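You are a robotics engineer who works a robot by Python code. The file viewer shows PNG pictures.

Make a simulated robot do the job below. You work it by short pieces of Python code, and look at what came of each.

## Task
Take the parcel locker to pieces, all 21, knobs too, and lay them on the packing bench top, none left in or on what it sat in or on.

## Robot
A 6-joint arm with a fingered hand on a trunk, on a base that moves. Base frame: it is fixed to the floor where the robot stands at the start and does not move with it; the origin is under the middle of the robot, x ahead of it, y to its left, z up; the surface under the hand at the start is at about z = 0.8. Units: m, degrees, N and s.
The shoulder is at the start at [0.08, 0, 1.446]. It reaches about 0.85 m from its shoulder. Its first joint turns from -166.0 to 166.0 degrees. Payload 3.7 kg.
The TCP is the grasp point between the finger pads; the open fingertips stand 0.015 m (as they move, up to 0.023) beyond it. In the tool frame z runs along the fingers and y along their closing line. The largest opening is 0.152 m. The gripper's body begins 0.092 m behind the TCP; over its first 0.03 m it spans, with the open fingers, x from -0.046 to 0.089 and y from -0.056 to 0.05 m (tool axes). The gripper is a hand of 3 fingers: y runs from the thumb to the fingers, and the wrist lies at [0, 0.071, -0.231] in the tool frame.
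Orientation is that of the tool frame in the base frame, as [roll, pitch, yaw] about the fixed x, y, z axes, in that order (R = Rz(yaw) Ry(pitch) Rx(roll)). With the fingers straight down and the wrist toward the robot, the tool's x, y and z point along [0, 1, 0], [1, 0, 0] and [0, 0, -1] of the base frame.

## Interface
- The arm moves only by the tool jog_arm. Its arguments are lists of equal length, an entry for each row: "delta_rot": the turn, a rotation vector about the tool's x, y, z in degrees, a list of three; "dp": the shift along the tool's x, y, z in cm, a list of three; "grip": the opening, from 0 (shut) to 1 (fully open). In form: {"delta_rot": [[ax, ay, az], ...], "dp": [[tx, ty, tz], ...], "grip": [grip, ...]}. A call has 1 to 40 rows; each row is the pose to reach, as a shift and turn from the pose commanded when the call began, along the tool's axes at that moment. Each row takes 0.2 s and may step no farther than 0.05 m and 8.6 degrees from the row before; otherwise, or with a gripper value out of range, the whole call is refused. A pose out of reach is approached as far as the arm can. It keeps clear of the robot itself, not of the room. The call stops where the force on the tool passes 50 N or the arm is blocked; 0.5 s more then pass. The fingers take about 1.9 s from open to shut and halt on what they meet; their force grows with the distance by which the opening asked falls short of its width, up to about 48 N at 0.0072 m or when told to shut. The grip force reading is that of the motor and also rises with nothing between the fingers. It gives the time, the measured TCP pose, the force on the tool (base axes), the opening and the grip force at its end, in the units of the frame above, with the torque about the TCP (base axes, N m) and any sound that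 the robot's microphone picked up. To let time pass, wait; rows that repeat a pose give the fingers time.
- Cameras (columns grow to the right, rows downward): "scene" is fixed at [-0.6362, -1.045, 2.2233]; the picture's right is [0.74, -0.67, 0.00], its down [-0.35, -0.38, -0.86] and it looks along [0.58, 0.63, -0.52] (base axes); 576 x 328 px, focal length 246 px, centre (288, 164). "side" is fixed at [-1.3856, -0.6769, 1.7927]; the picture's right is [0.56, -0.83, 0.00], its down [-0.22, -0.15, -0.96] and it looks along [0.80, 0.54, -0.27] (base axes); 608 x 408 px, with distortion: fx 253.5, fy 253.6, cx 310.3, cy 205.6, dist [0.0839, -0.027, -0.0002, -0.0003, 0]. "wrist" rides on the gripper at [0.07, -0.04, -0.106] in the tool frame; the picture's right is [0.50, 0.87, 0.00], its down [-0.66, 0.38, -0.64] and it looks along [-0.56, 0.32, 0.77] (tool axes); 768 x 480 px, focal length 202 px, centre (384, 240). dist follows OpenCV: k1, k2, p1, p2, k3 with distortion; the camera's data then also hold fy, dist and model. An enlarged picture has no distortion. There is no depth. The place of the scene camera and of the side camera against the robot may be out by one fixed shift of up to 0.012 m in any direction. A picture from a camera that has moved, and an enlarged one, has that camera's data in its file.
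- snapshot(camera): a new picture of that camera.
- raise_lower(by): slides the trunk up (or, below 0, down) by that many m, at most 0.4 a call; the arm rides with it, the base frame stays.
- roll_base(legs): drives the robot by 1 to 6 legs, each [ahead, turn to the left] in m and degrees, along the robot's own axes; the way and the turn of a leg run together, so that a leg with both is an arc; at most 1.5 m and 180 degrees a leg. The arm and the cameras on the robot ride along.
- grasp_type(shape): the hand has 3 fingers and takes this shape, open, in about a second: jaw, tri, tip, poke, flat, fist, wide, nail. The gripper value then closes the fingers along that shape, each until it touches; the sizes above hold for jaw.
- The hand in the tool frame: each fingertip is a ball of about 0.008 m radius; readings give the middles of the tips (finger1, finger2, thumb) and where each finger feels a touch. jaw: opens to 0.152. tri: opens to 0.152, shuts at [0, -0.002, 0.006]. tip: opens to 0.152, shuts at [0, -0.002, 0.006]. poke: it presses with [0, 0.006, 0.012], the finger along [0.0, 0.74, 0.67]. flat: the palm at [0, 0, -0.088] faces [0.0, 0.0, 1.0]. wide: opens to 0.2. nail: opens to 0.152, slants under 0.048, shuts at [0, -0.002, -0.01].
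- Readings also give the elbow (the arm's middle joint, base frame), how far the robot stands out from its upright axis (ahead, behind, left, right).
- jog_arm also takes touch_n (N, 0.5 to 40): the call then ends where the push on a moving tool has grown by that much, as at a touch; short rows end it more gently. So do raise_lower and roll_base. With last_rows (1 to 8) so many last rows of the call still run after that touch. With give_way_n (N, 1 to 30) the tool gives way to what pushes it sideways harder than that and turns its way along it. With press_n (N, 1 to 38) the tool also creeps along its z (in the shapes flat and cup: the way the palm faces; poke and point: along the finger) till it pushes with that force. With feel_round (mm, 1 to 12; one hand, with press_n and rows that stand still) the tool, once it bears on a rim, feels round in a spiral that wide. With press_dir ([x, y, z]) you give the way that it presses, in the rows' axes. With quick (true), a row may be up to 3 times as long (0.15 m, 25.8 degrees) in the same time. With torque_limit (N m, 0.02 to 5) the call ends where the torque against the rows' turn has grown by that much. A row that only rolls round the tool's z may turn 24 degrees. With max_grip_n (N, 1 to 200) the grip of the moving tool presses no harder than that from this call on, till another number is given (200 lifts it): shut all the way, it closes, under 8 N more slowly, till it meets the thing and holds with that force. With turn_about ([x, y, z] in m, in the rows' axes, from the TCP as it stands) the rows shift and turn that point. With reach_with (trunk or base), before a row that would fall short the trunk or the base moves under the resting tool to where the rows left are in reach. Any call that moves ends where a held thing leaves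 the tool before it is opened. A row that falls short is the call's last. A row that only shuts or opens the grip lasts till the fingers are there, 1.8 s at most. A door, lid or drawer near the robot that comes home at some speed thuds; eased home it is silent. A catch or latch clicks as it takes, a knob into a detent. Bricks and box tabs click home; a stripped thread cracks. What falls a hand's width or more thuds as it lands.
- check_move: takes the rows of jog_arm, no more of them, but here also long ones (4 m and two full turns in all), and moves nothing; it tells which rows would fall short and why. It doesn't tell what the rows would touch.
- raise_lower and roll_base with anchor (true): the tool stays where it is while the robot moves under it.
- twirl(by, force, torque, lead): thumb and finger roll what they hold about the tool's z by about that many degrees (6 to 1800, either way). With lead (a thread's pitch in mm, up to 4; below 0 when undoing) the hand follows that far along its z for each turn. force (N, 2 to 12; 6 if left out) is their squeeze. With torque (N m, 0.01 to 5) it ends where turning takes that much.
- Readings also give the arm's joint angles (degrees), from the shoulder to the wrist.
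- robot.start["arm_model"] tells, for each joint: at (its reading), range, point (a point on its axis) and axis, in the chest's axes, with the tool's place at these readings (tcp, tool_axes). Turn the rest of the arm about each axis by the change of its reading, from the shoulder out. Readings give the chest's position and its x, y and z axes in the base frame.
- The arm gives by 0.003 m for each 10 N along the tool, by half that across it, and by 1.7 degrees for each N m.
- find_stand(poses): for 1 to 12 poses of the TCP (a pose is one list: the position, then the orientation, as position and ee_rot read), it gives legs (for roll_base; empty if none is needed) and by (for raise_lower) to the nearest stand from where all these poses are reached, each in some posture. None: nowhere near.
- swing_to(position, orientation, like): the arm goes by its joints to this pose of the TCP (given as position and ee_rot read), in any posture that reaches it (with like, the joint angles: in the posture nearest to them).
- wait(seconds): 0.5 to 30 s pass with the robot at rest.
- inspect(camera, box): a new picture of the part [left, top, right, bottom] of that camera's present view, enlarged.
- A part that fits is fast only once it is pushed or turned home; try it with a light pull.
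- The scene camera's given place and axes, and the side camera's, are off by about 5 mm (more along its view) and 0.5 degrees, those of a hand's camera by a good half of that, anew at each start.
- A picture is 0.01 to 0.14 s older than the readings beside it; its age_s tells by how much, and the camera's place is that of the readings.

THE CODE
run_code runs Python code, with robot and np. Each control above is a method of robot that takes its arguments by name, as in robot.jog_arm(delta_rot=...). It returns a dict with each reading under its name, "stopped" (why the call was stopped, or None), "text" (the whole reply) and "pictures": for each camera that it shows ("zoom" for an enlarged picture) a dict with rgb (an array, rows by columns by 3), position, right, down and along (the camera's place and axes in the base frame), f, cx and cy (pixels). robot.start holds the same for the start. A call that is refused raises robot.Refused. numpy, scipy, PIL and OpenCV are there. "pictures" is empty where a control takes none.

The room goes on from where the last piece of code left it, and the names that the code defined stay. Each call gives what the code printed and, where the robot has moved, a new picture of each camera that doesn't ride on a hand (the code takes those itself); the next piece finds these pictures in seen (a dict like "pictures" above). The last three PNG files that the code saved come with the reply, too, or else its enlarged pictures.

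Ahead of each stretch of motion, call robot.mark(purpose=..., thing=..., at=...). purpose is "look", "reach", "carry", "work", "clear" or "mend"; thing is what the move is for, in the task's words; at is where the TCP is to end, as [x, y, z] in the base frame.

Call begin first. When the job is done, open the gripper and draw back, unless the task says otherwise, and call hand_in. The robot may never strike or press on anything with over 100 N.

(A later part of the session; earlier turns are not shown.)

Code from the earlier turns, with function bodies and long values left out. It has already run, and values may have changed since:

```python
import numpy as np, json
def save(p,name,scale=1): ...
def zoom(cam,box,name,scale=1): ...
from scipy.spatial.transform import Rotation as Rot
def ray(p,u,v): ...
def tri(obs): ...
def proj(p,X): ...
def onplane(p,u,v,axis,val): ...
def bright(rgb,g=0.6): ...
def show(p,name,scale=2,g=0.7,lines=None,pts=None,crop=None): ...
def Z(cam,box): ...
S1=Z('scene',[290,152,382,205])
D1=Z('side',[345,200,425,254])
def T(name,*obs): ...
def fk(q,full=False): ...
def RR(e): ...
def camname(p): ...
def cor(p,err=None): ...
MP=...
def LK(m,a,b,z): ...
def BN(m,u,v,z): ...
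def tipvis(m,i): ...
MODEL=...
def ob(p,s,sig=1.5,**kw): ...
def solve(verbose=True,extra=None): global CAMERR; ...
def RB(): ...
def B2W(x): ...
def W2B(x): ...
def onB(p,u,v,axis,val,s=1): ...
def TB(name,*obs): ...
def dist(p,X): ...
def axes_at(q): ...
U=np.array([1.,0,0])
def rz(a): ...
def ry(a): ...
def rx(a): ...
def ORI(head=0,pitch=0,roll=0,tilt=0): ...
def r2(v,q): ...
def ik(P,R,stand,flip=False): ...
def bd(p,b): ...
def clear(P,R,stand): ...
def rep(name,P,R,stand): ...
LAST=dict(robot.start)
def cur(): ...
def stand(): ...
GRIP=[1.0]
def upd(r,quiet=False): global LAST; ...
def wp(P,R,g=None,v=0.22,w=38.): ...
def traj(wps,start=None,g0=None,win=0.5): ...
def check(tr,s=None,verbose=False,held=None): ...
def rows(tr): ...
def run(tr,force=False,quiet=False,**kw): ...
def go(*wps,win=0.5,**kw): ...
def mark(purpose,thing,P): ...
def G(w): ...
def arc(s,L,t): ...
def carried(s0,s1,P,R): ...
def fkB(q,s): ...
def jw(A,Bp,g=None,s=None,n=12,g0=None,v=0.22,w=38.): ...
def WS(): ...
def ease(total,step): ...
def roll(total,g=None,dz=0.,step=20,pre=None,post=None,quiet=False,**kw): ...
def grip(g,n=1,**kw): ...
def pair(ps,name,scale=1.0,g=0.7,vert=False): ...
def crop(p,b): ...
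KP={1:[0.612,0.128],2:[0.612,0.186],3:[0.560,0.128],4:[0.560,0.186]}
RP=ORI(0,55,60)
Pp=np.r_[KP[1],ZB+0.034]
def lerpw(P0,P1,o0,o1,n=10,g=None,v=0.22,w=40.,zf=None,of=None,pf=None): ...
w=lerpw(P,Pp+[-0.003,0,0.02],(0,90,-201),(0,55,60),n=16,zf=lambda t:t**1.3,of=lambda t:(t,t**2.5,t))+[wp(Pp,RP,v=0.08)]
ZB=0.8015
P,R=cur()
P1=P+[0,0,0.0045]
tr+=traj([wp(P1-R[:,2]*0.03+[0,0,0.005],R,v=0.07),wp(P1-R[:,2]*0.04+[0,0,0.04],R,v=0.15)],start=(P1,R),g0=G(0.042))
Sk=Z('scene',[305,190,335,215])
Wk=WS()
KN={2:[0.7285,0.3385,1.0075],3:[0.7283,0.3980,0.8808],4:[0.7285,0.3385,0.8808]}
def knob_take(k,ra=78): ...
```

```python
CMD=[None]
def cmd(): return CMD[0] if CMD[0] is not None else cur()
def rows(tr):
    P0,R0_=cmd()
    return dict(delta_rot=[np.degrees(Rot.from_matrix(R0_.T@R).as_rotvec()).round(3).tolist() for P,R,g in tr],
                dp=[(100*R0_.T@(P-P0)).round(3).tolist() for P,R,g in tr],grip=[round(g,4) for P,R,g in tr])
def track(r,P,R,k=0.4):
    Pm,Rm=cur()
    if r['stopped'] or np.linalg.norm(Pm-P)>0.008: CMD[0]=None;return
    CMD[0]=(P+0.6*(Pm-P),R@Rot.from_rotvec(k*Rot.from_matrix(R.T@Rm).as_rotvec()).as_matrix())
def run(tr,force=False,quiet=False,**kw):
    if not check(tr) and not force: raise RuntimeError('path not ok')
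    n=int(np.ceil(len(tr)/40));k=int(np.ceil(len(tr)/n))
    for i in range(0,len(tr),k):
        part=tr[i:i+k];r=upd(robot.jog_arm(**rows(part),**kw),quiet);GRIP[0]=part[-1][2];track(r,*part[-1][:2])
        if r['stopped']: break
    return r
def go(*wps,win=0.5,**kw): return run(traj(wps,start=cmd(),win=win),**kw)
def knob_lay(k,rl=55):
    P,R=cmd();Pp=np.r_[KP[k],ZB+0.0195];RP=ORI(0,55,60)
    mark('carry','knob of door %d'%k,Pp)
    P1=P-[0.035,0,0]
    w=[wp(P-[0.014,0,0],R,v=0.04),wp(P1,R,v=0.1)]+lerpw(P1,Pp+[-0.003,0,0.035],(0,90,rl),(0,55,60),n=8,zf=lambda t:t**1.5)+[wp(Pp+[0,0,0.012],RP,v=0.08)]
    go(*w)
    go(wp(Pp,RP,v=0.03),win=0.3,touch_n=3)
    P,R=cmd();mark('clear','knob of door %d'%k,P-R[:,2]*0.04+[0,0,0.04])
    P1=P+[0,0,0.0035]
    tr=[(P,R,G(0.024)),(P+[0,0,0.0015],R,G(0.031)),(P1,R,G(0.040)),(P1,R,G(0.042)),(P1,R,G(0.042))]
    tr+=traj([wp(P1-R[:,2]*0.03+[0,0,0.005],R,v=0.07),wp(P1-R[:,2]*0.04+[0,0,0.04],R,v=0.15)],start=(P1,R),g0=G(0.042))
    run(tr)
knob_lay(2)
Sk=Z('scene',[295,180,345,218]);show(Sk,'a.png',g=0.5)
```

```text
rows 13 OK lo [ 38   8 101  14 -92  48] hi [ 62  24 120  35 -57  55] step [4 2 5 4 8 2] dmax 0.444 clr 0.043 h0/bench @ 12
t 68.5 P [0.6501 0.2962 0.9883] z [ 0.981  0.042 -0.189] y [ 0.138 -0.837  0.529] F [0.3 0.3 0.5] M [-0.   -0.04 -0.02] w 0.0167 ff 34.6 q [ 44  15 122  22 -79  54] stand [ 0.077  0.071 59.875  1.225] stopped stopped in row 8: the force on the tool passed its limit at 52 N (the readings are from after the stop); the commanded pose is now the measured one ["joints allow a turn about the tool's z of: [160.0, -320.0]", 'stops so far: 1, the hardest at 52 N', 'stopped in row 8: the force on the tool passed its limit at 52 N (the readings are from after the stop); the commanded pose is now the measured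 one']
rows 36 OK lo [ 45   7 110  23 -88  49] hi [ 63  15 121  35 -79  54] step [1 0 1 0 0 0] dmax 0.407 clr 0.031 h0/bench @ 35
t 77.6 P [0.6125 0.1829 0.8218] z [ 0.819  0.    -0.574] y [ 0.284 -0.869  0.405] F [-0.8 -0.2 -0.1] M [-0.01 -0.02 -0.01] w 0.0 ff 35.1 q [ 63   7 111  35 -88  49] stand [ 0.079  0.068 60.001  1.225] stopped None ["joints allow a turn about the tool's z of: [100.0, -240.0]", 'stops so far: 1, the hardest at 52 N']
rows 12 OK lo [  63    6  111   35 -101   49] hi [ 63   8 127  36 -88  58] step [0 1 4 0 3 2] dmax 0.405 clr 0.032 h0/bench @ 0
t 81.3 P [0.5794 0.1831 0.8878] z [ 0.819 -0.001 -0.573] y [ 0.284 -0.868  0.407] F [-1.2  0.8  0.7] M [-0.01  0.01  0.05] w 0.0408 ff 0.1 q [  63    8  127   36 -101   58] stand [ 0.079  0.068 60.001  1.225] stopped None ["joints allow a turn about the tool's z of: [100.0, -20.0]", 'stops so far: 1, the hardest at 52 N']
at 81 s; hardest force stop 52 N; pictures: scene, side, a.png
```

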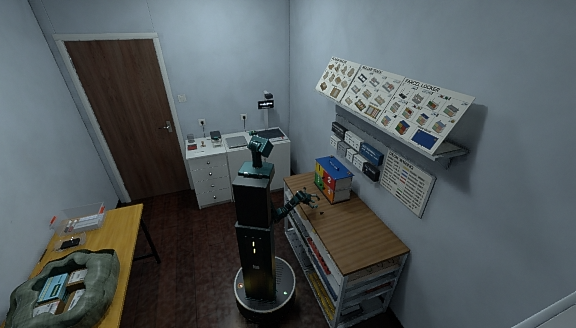

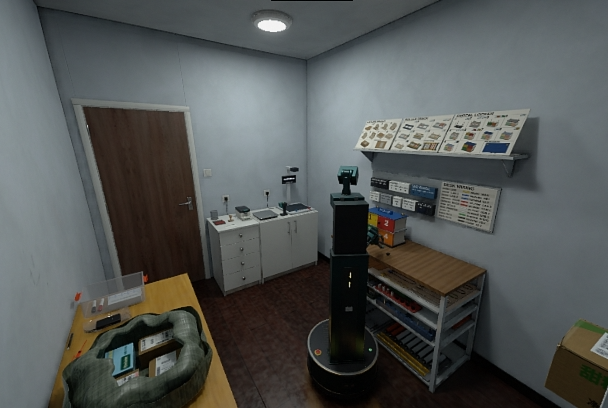

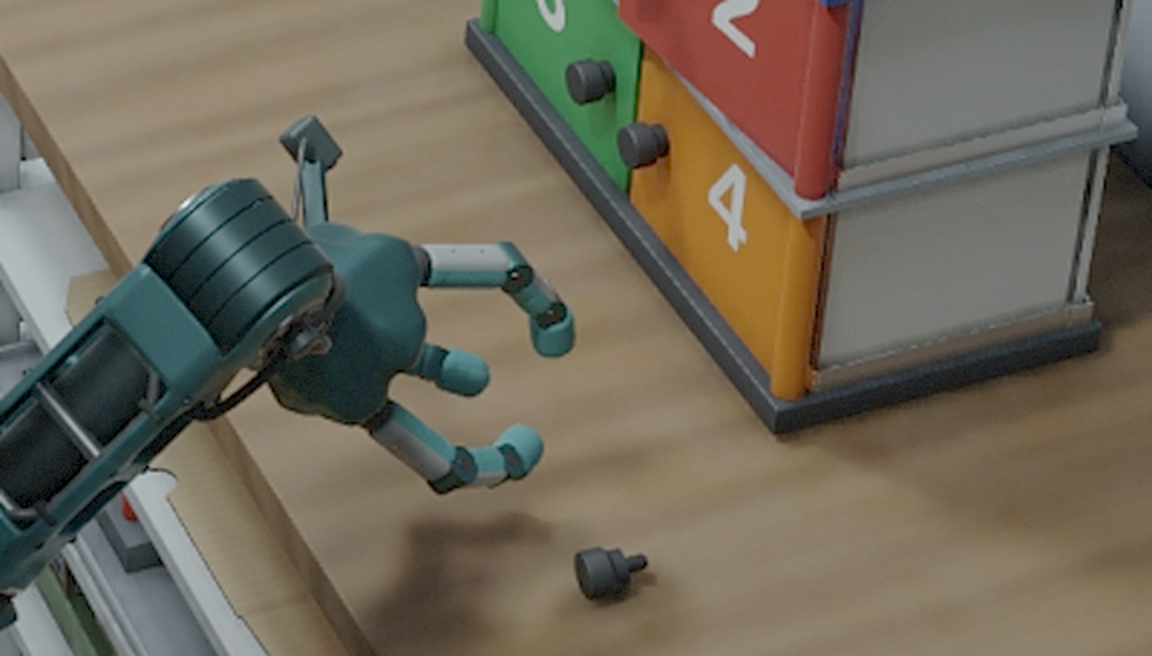

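```python
S1b=Z('scene',[290,152,382,205]);D1b=Z('side',[345,200,425,254])
pts=[MODEL[k](MP) for k in ['roofFR','roofBR','roofFL','nutR','nutL','k2','k3','k4','baseFRb','baseFLb','baseBRb','shFR']]
show(cor(S1b),'a.png',pts=pts,g=0.6);show(cor(D1b),'b.png',pts=pts,g=0.6);Wk=WS();show(cor(Wk),'c.png',1.6,pts=pts)
```

```text
at 81 s; pictures: a.png, b.png, c.png
```

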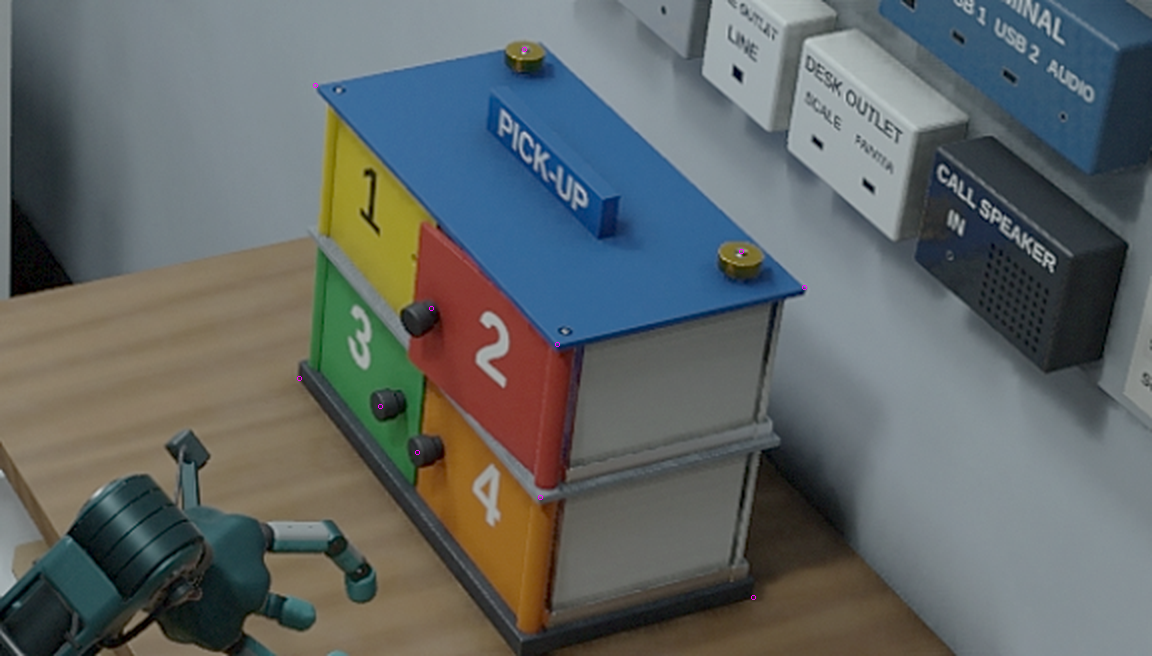

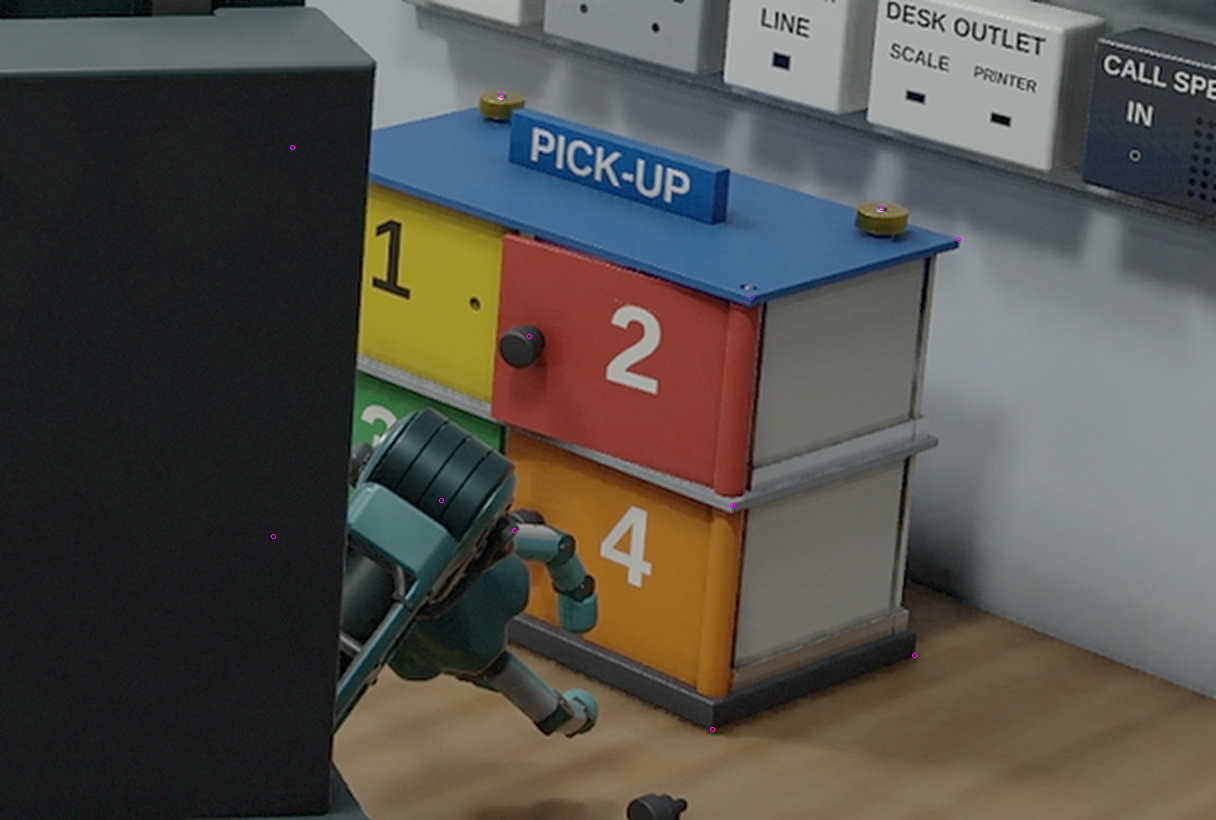

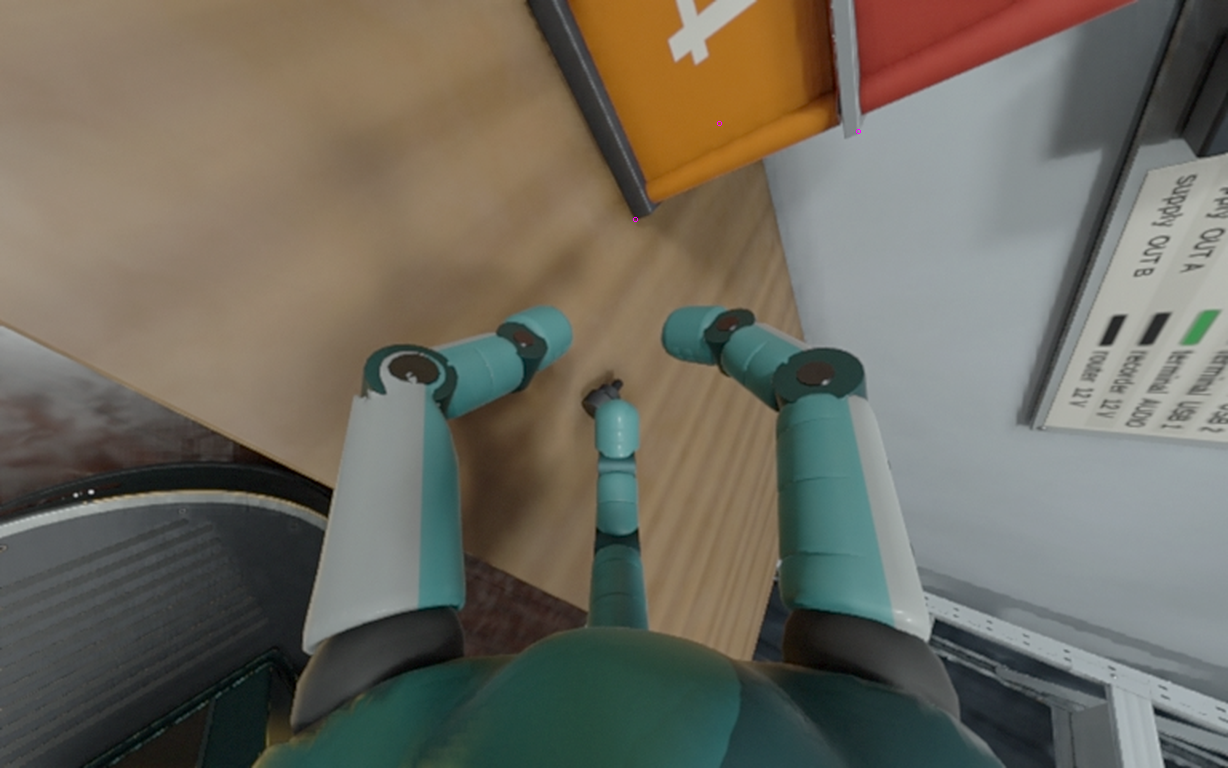

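```python
class Halt(Exception): pass
def run(tr,force=False,quiet=False,allow=False,**kw):
    if not check(tr) and not force: raise Halt('path not ok')
    n=int(np.ceil(len(tr)/40));k=int(np.ceil(len(tr)/n))
    for i in range(0,len(tr),k):
        part=tr[i:i+k];r=upd(robot.jog_arm(**rows(part),**kw),quiet);GRIP[0]=part[-1][2];track(r,*part[-1][:2])
        if r['stopped']:
            if allow and 'passed its limit' not in r['stopped']: break
            raise Halt(r['stopped'])
    return r
X=TB('k2',(S1b,2,413,320),(D1b,2,515,349));X0=TB('k2 before',(S1,2,432,309),(D1,2,529,336))
HR=np.array([0.7479,0.2006]);a0=np.array(KN[2][:2])-[0.0017,0]-HR
def k2pos(th): return np.r_[HR+rz(th)[:2,:2]@a0,1.0075]
th=min(np.arange(0,20,0.1),key=lambda t:np.sum((proj(cor(S1b),B2W(k2pos(t)))*2-[413,320])**2)+np.sum((proj(cor(D1b),B2W(k2pos(t)))*2-[515,349])**2));print(th,k2pos(th))
print('knob1 at',onB(Sk,592,573,2,ZB+0.0115,2))
R=ORI(th,90,80);P=k2pos(th);Ppre=P-R[:,2]*0.035
mark('mend','knob of door 2',P)
go(*lerpw(cmd()[0],Ppre,(0,55,60),(th,90,80),n=8,g=G(0.042),of=lambda t:(t,t**0.8,t),zf=lambda t:t**0.8))
Wm=Z('wrist',[300,110,470,290]);show(cor(Wm),'a.png',1.5,g=0.5,pts=[B2W(P)])
```

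```text
k2 [0.7113 0.3354 1.0038] [0. 0.]
k2 before [0.7275 0.3388 1.0075] [0.0004 0.0004]
7.6000000000000005 [0.7087472  0.33449801 1.0075    ]
knob1 at [0.59980761 0.12260724 0.813     ]
rows 8 OK lo [ 44   7 111  35 -99  48] hi [ 62  13 127  42 -51  58] step [ 4  2  5  2 10  3] dmax 0.404 clr 0.101 h0/bench @ 0
t 83.4 P [0.6748 0.3291 1.0087] z [ 0.991  0.131 -0.005] y [ 0.13  -0.976  0.174] F [1.1 0.5 0.4] M [-0.02 -0.01  0.01] w 0.0408 ff 0.1 q [ 45  14 111  43 -51  48] stand [ 0.079  0.068 60.001  1.225] stopped None ["joints allow a turn about the tool's z of: [50.0, -270.0]", 'stops so far: 1, the hardest at 52 N']
at 83 s; pictures: scene, side, a.png
```

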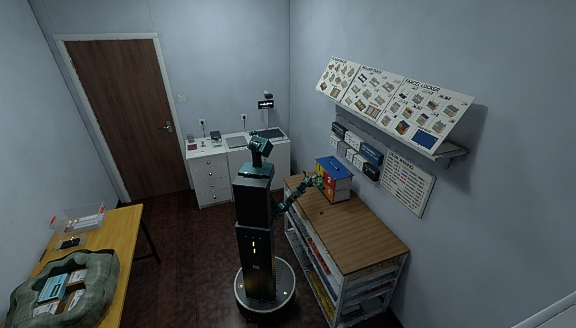

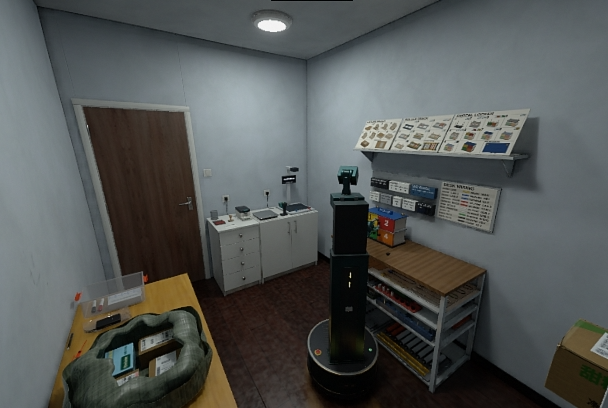

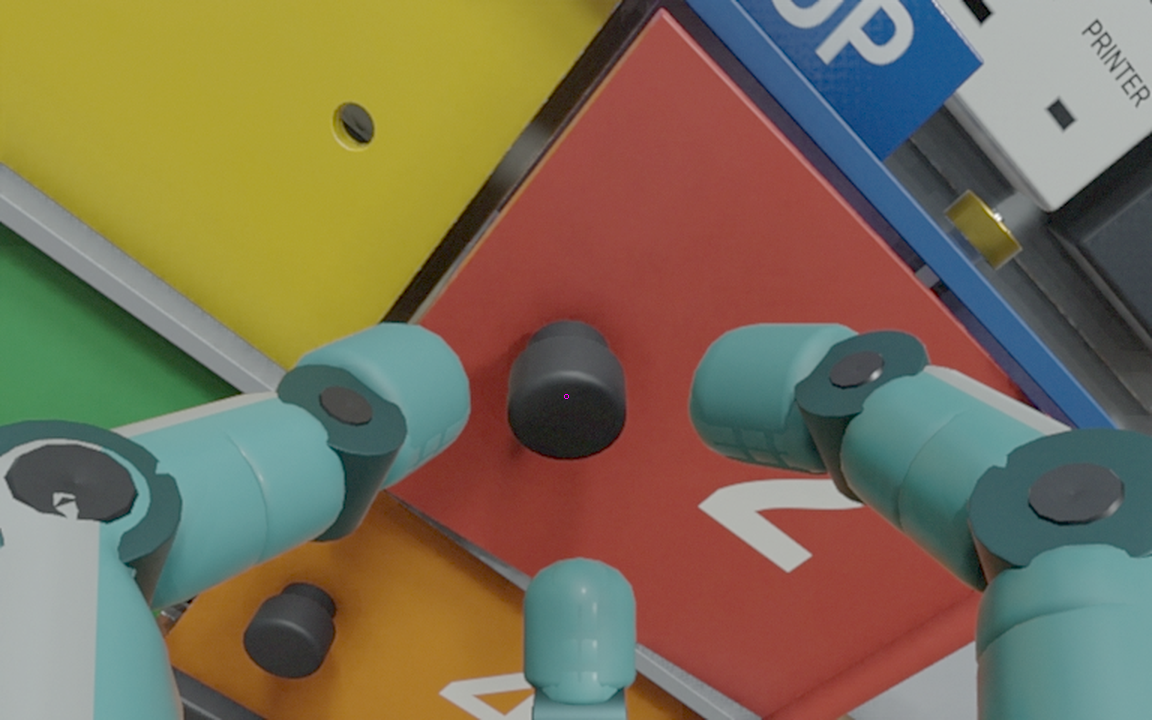

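```python
def triw(obs):
    A=np.zeros((3,3));b=np.zeros(3)
    for p,s,u,v,w in obs:
        o,d=ray(cor(p),u/s,v/s);M=(np.eye(3)-np.outer(d,d))*w;A+=M;b+=M@o
    return W2B(np.linalg.solve(A,b))
X=triw([(S1b,2,413,320,1),(D1b,2,515,349,1),(Wm,1.5,567,412,10)]);print(X)
def twist_out(P,R,thing,tw=-60,out=0.016):
    tr=[(P,R,0.),(P,R,0.)]
    n=12
    for i in range(1,n+1):
        t=i/n;tr.append((P-R[:,2]*out*max(0,(t-0.25)/0.75)**1.2,R@rz(tw*t),0.))
    return run(tr,max_grip_n=35)
R=ORI(6.8,90,80);P=X+R[:,2]*0.002
go(wp(P-R[:,2]*0.012,R,v=0.1),wp(P,R,v=0.05));print(cur()[0]-P)
mark('work','knob of door 2',P-R[:,2]*0.016)
twist_out(P,R,'');print(LAST['fingertips'])
show(Z('scene',[310,167,334,184]),'a.png',g=0.5);show(Z('wrist',[300,110,470,290]),'b.png',1.5,g=0.5)
```

```text
[0.70873438 0.33241025 1.0050713 ]
rows 5 OK lo [ 45  14 103  42 -50  45] hi [ 45  18 110  44 -48  48] step [0 2 3 1 1 1] dmax 0.436 clr 0.090 h1/locker @ 4
t 84.8 P [0.7109 0.3341 1.0034] z [ 0.993  0.116 -0.003] y [ 0.114 -0.978  0.174] F [-0.3  0.2 -0.6] M [-0.01 -0.02  0.02] w 0.0408 ff 0.0 q [ 45  18 102  44 -48  46] stand [ 0.079  0.068 60.001  1.225] stopped None ["joints allow a turn about the tool's z of: [50.0, -260.0]", 'stops so far: 1, the hardest at 52 N']
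[ 0.00018178  0.00144204 -0.0016713 ]
rows 14 OK lo [ 38  18 102   1 -79  25] hi [ 45  22 110  44 -48  45] step [1 0 1 4 3 3] dmax 0.436 clr 0.090 h1/locker @ 0
t 88.1 P [0.6955 0.3297 1.0052] z [0.993 0.12  0.002] y [ 0.04 -0.34  0.94] F [0.7 0.9 1.1] M [ 0.04 -0.01  0.  ] w 0.0181 ff 24.2 q [ 38  22 110   1 -79  25] stand [ 0.079  0.068 59.993  1.225] stopped None ['touch: [[0.0091, 0.0061, 0.0067], [-0.0107, 0.007, 0.0051], [-0.0007, -0.011, 0.0056]]', "joints allow a turn about the tool's z of: [110.0, -210.0]", 'stops so far: 1, the hardest at 52 N']
[[0.0143, 0.0078, 0.0052], [-0.016, 0.0087, 0.0052], [0.0004, -0.0163, 0.0055]]
at 88 s; pictures: scene, side, a.png, b.png
```

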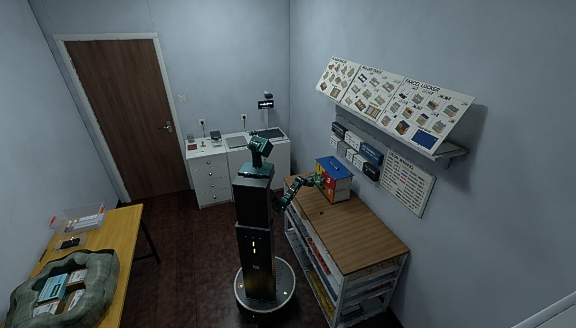

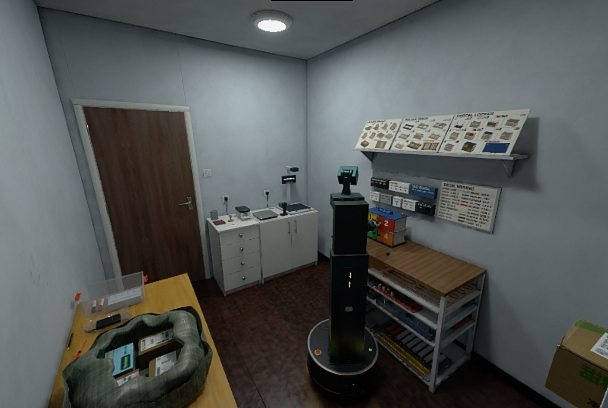

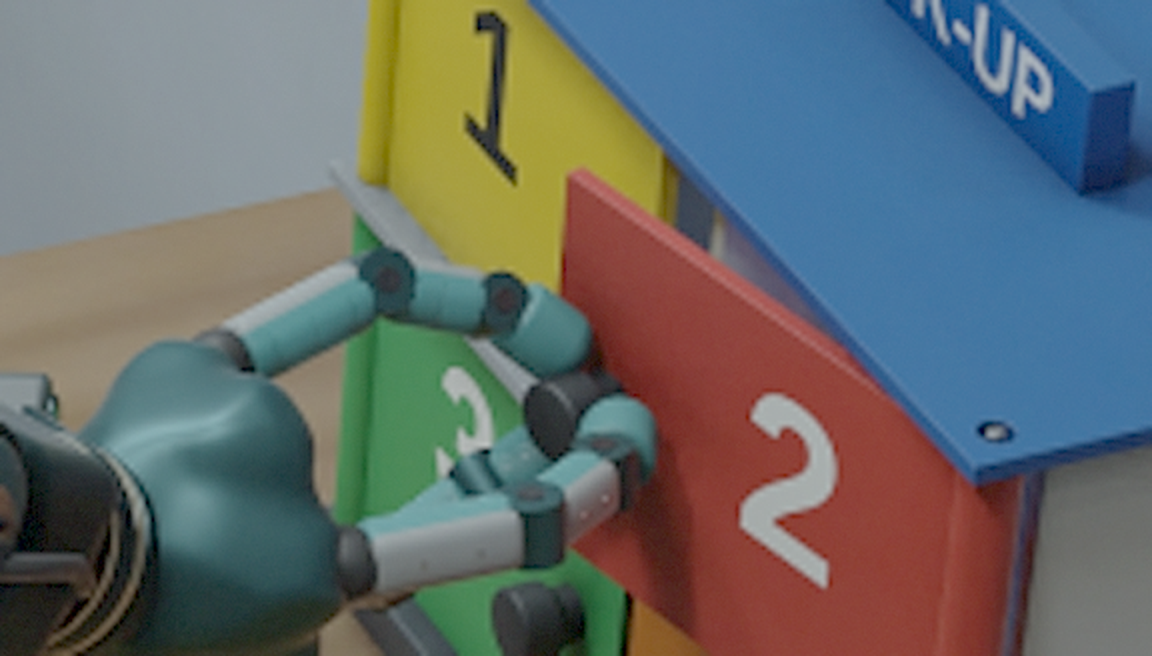

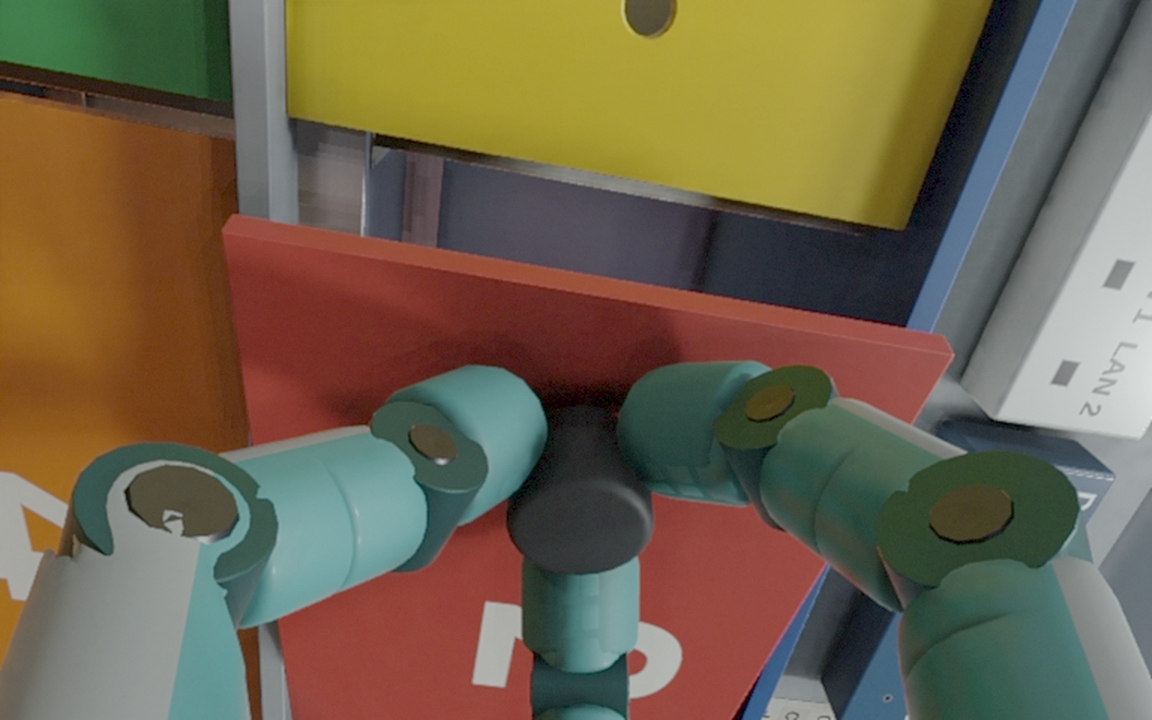

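```python
def meanF(r):
    for l in r['text'].split('\n'):
        if l.startswith('mean force'): return W2B(json.loads(l.split(':')[1]))
P,R=cur();print(np.degrees(np.arctan2(*(P[:2]-HR)[::-1]))-np.degrees(np.arctan2(a0[1]+0,a0[0]+0.0017)),np.linalg.norm(P[:2]-HR),np.linalg.norm(a0+[0.0017,0]))
tr=[];n=9
for t in ease(1,0.15):
    th=13.3*(1-t)+0.5*t;Rr=ORI(6.8*(1-t)+0.3*t,90,20+45*t);Pp=k2pos(th)+rz(th)@U*0.0017;Pp[2]=1.005+0.002*t
    tr.append((Pp,Rr,0.))
tr+= [tr[-1]]*3
mark('mend','knob of door 2',tr[-1][0])
r=run(tr);print('meanF',meanF(r),LAST['fingertips'])
show(Z('scene',[310,167,334,184]),'a.png',g=0.5);show(Z('wrist',[300,110,470,290]),'b.png',1.5,g=0.5)
```

```text
14.075327519135882 0.13928711527730178 0.13925792616580215
rows 12 OK lo [ 38  22 101   2 -78  26] hi [ 40  23 109  22 -52  51] step [0 0 1 3 4 4] dmax 0.443 clr 0.074 h0/locker @ 8
t 90.6 P [0.7279 0.337  1.0059] z [1.    0.008 0.001] y [ 0.007 -0.908  0.419] F [ 0.9  0.  -0.3] M [-0.02  0.03 -0.02] w 0.0181 ff 24.8 q [ 40  22 101  22 -52  51] stand [ 0.08   0.068 60.001  1.225] stopped None ['mean force: [-0.05, 0.59, -0.68]', 'touch: [[0.0091, 0.0064, 0.0066], [-0.0126, 0.0068, 0.0056], [-0.001, -0.0104, 0.0055]]', "joints allow a turn about the tool's z of: [50.0, -260.0]", 'stops so far: 1, the hardest at 52 N']
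meanF [-0.26875927  0.52760634 -0.68      ] [[0.0143, 0.0078, 0.0052], [-0.016, 0.0087, 0.0052], [0.0004, -0.0163, 0.0055]]
at 91 s; pictures: scene, side, a.png, b.png
```

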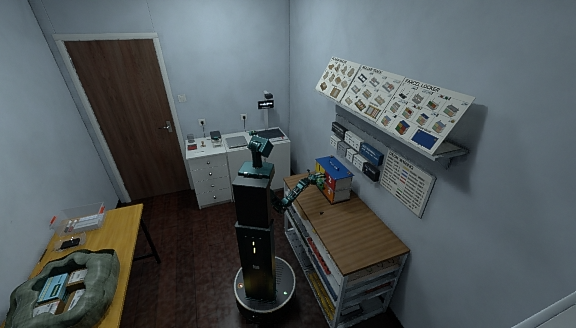

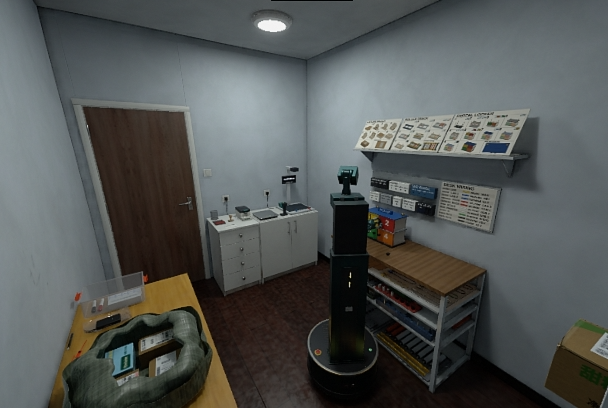

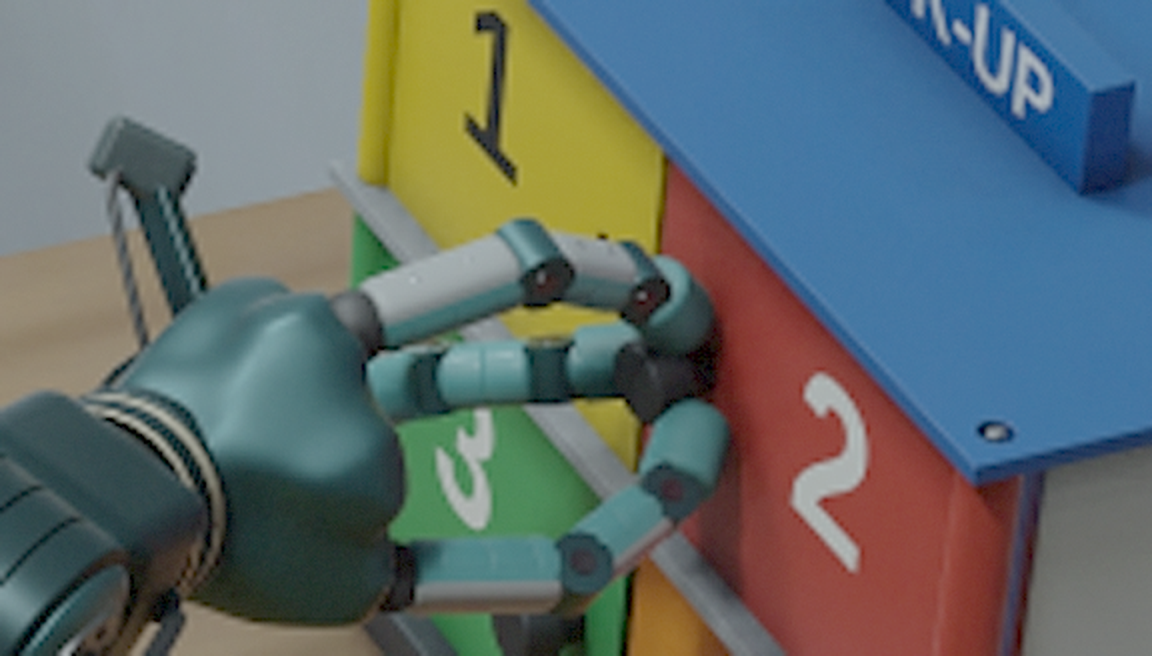

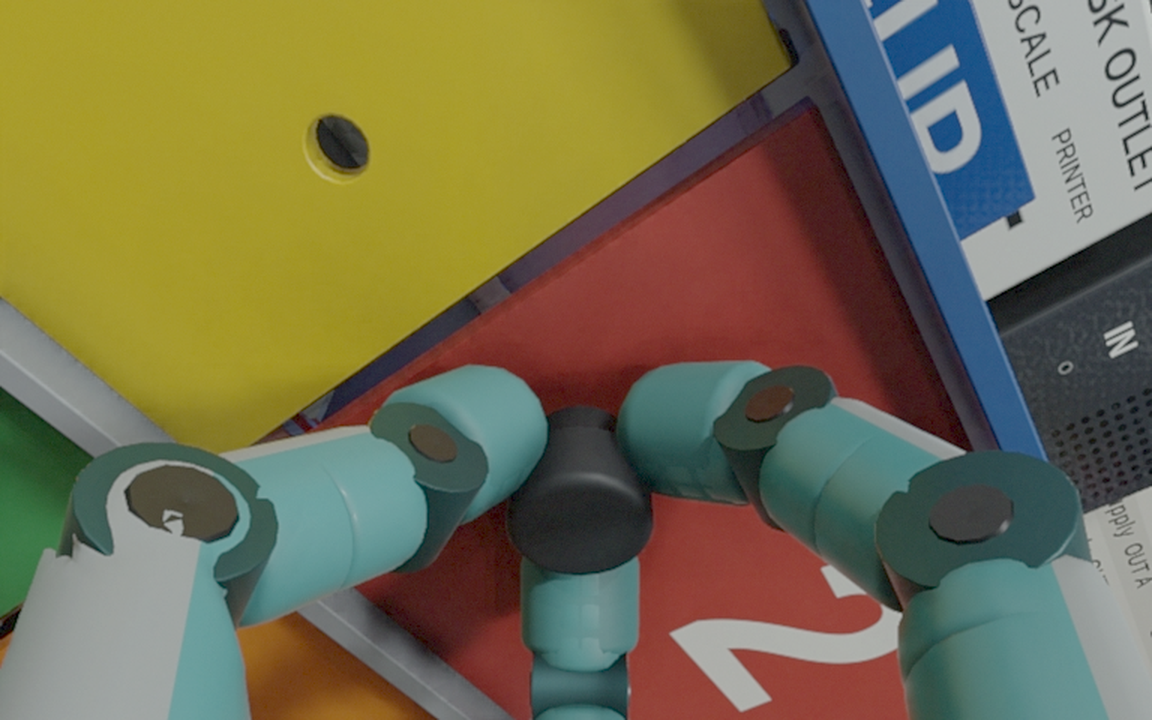

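```python
def bear(target=3.0,maxn=4):
    for i in range(maxn):
        P,R=cmd()
        if i==0: d=np.array([0,0.0003,-0.002])
        r=run([(P+d,R,0.)]*4,quiet=True);F=meanF(r);print('P',np.round(cur()[0],4),'meanF',np.round(F,1))
        if abs(F[2]-target)<1.3 and abs(F[1])<1.0: return F
        d=np.array([0,np.clip(F[1]/4000,-0.001,0.001),np.clip((F[2]-target)/3000,-0.0015,0.0015)])
    return F
mark('work','knob of door 2',cmd()[0]-[0.014,0,0])
F=bear()
P,R=cmd()
tr=[(P-U*d,R@rz(a),0.) for d,a in ((0.002,-2),(0.006,-5),(0.010,-8),(0.0135,-10),(0.015,-11))]
run(tr)
show(Z('scene',[310,167,334,184]),'a.png',g=0.5);show(Z('wrist',[300,110,470,290]),'b.png',1.5,g=0.5)
```

```text
rows 4 OK lo [ 40  22 100  22 -51  51] hi [ 40  22 100  22 -51  51] step [0 0 0 0 0 0] dmax 0.445 clr 0.073 h0/locker @ 0
P [0.727  0.338  1.0048] meanF [-0.4  0.4  1.1]
rows 4 OK lo [ 40  22 100  22 -51  51] hi [ 40  22 100  22 -51  51] step [0 0 0 0 0 0] dmax 0.445 clr 0.074 h0/locker @ 0
P [0.7268 0.3381 1.0047] meanF [0.2 0.5 2.7]
rows 5 OK lo [ 39  21 101  14 -59  48] hi [ 40  22 105  21 -53  50] step [0 0 1 2 2 1] dmax 0.442 clr 0.076 h0/locker @ 0
t 94.1 P [0.7133 0.338  1.0055] z [1.    0.007 0.004] y [ 0.004 -0.81   0.586] F [ 0.7 -0.7  2.6] M [ 0.01 -0.06  0.  ] w 0.0181 ff 35.0 q [ 39  22 104  14 -59  48] stand [ 0.079  0.068 59.993  1.225] stopped None ['touch: [[0.0095, 0.0062, 0.0059], [-0.0122, 0.0077, 0.0044], [-0.0006, -0.0111, 0.0065]]', "joints allow a turn about the tool's z of: [60.0, -250.0]", 'stops so far: 1, the hardest at 52 N']
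at 94 s; pictures: scene, side, a.png, b.png
```

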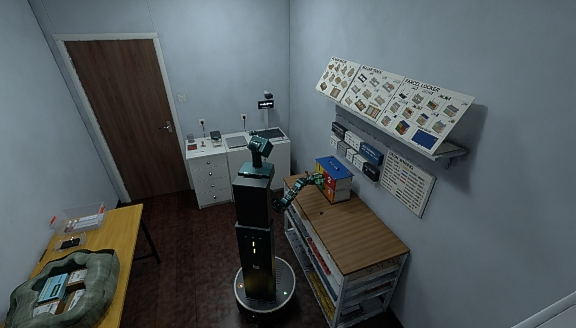

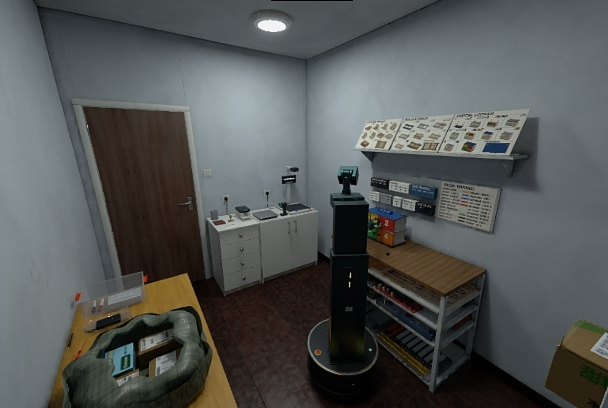

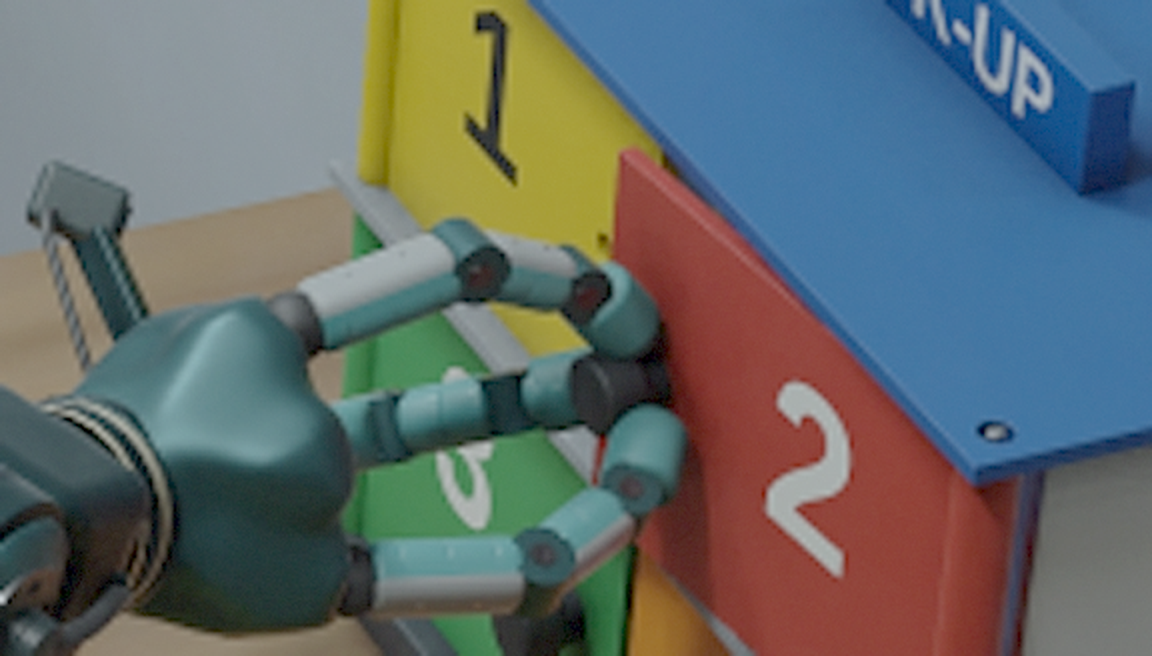

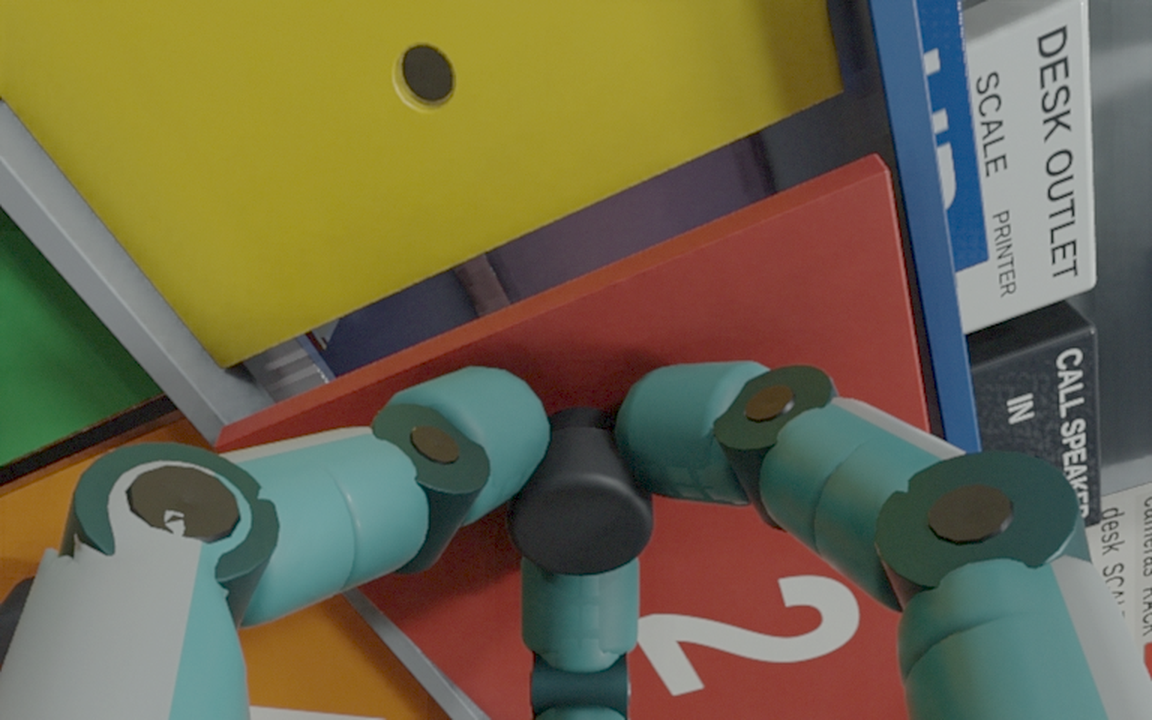

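```python
def align(a):
    a=np.array(a,float)/np.linalg.norm(a);ax=np.cross([0,0,1.],a);s=np.linalg.norm(ax)
    return np.eye(3) if s<1e-9 else Rot.from_rotvec(ax/s*np.arcsin(s)).as_matrix()
def kpose(H,psi,o,Ra,head=0.):
    R=ORI(head,90,psi)@Ra.T;return np.array(H)-R@o,R
oK=np.array([-0.0001,0.0017,0.0185]);RaK=align([0.076,0.052,1])
H2=np.array([0.7275,0.3382,1.0052])+ORI(0,90,65)@oK;print(H2)
P,R=cmd();Hn=P+R@oK;print(Hn)
tr=[]
Pe,Re=kpose(H2+[0,0,0.0005],85,oK,RaK)
for t in ease(1,0.2):
    Rr=R@Rot.from_rotvec(Rot.from_matrix(R.T@Re).as_rotvec()*t).as_matrix();Hh=Hn+(H2+[0,0,0.0005]-Hn)*t+[0,0,0.0008*np.sin(np.pi*t)]
    tr.append((Hh-Rr@oK,Rr,0.))
Pe,Re=kpose(H2-[0,0,0.0015],85,oK,RaK);tr+=[(Pe,Re,0.)]*4
mark('mend','knob of door 2',Pe)
r=run(tr);print(meanF(r))
```

```text
[0.746      0.33661701 1.00582782]
[0.73128045 0.33672267 1.00602934]
rows 11 OK lo [ 39  22 100  16 -59  49] hi [ 43  22 104  37 -45  59] step [1 0 1 4 3 2] dmax 0.446 clr 0.074 h1/locker @ 6
t 96.6 P [0.7262 0.3388 1.0073] z [ 0.996  0.045 -0.074] y [ 0.051 -0.995  0.086] F [-0.3  0.7  3.9] M [ 0.   -0.09  0.  ] w 0.0183 ff 35.0 q [ 43  22 100  37 -45  58] stand [ 0.079  0.068 60.001  1.225] stopped None ['mean force: [-0.15, 0.08, 2.74]', 'touch: [[0.0089, 0.0055, 0.0053], [-0.0116, 0.0068, 0.0046], [-0.0016, -0.0106, 0.0057]]', "joints allow a turn about the tool's z of: [40.0, -280.0]", 'stops so far: 1, the hardest at 52 N']
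[-0.16909261  0.0175411   2.74      ]
at 97 s; pictures: scene, side
```

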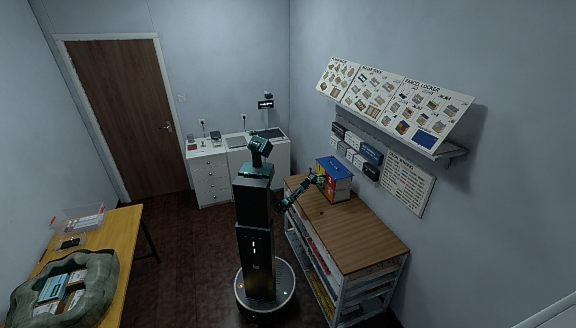

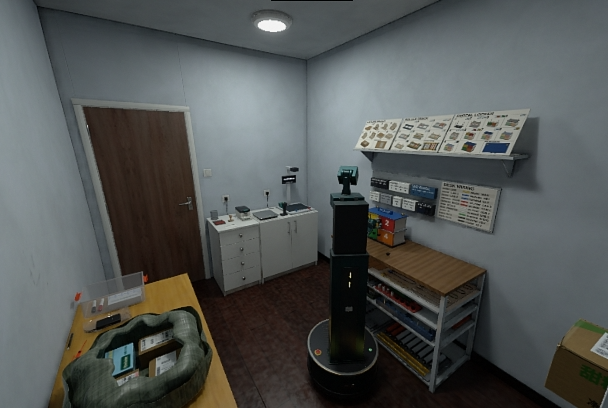

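```python
S0=Z('scene',[310,167,334,184])
Hd=H2-[0,0,0.002]
tr=[kpose(Hd-U*0.0045*t,85-100*t,oK,RaK)+(0.,) for t in ease(1,0.082)]
tr+=[tr[-1]]*2
mark('work','knob of door 2',tr[-1][0])
r=run(tr);print(meanF(r))
S0b=Z('scene',[310,167,334,184]);pair([S0,S0b],'a.png',1.3,g=0.5);show(Z('wrist',[300,110,470,290]),'b.png',1.5,g=0.5)
```

```text
rows 17 OK lo [ 28  22  93 -36 -88  19] hi [ 42  33 102  35 -47  58] step [1 1 2 6 5 4] dmax 0.471 clr 0.074 h1/locker @ 0
t 100.2 P [0.724  0.339  1.0037] z [ 0.996 -0.083 -0.022] y [0.043 0.255 0.966] F [1.5 0.8 6.6] M [ 0.02 -0.13  0.07] w 0.0183 ff 35.0 q [ 28  32  92 -36 -88  19] stand [ 0.078  0.069 60.001  1.225] stopped None ['mean force: [2.24, 0.88, 5.8]', 'touch: [[0.0091, 0.0047, 0.0058], [-0.0125, 0.0068, 0.0057], [-0.0008, -0.0106, 0.0063]]', "joints allow a turn about the tool's z of: [130.0, -200.0]", 'stops so far: 1, the hardest at 52 N']
[1.74289916 1.65960914 5.8       ]
at 100 s; pictures: scene, side, a.png, b.png
```

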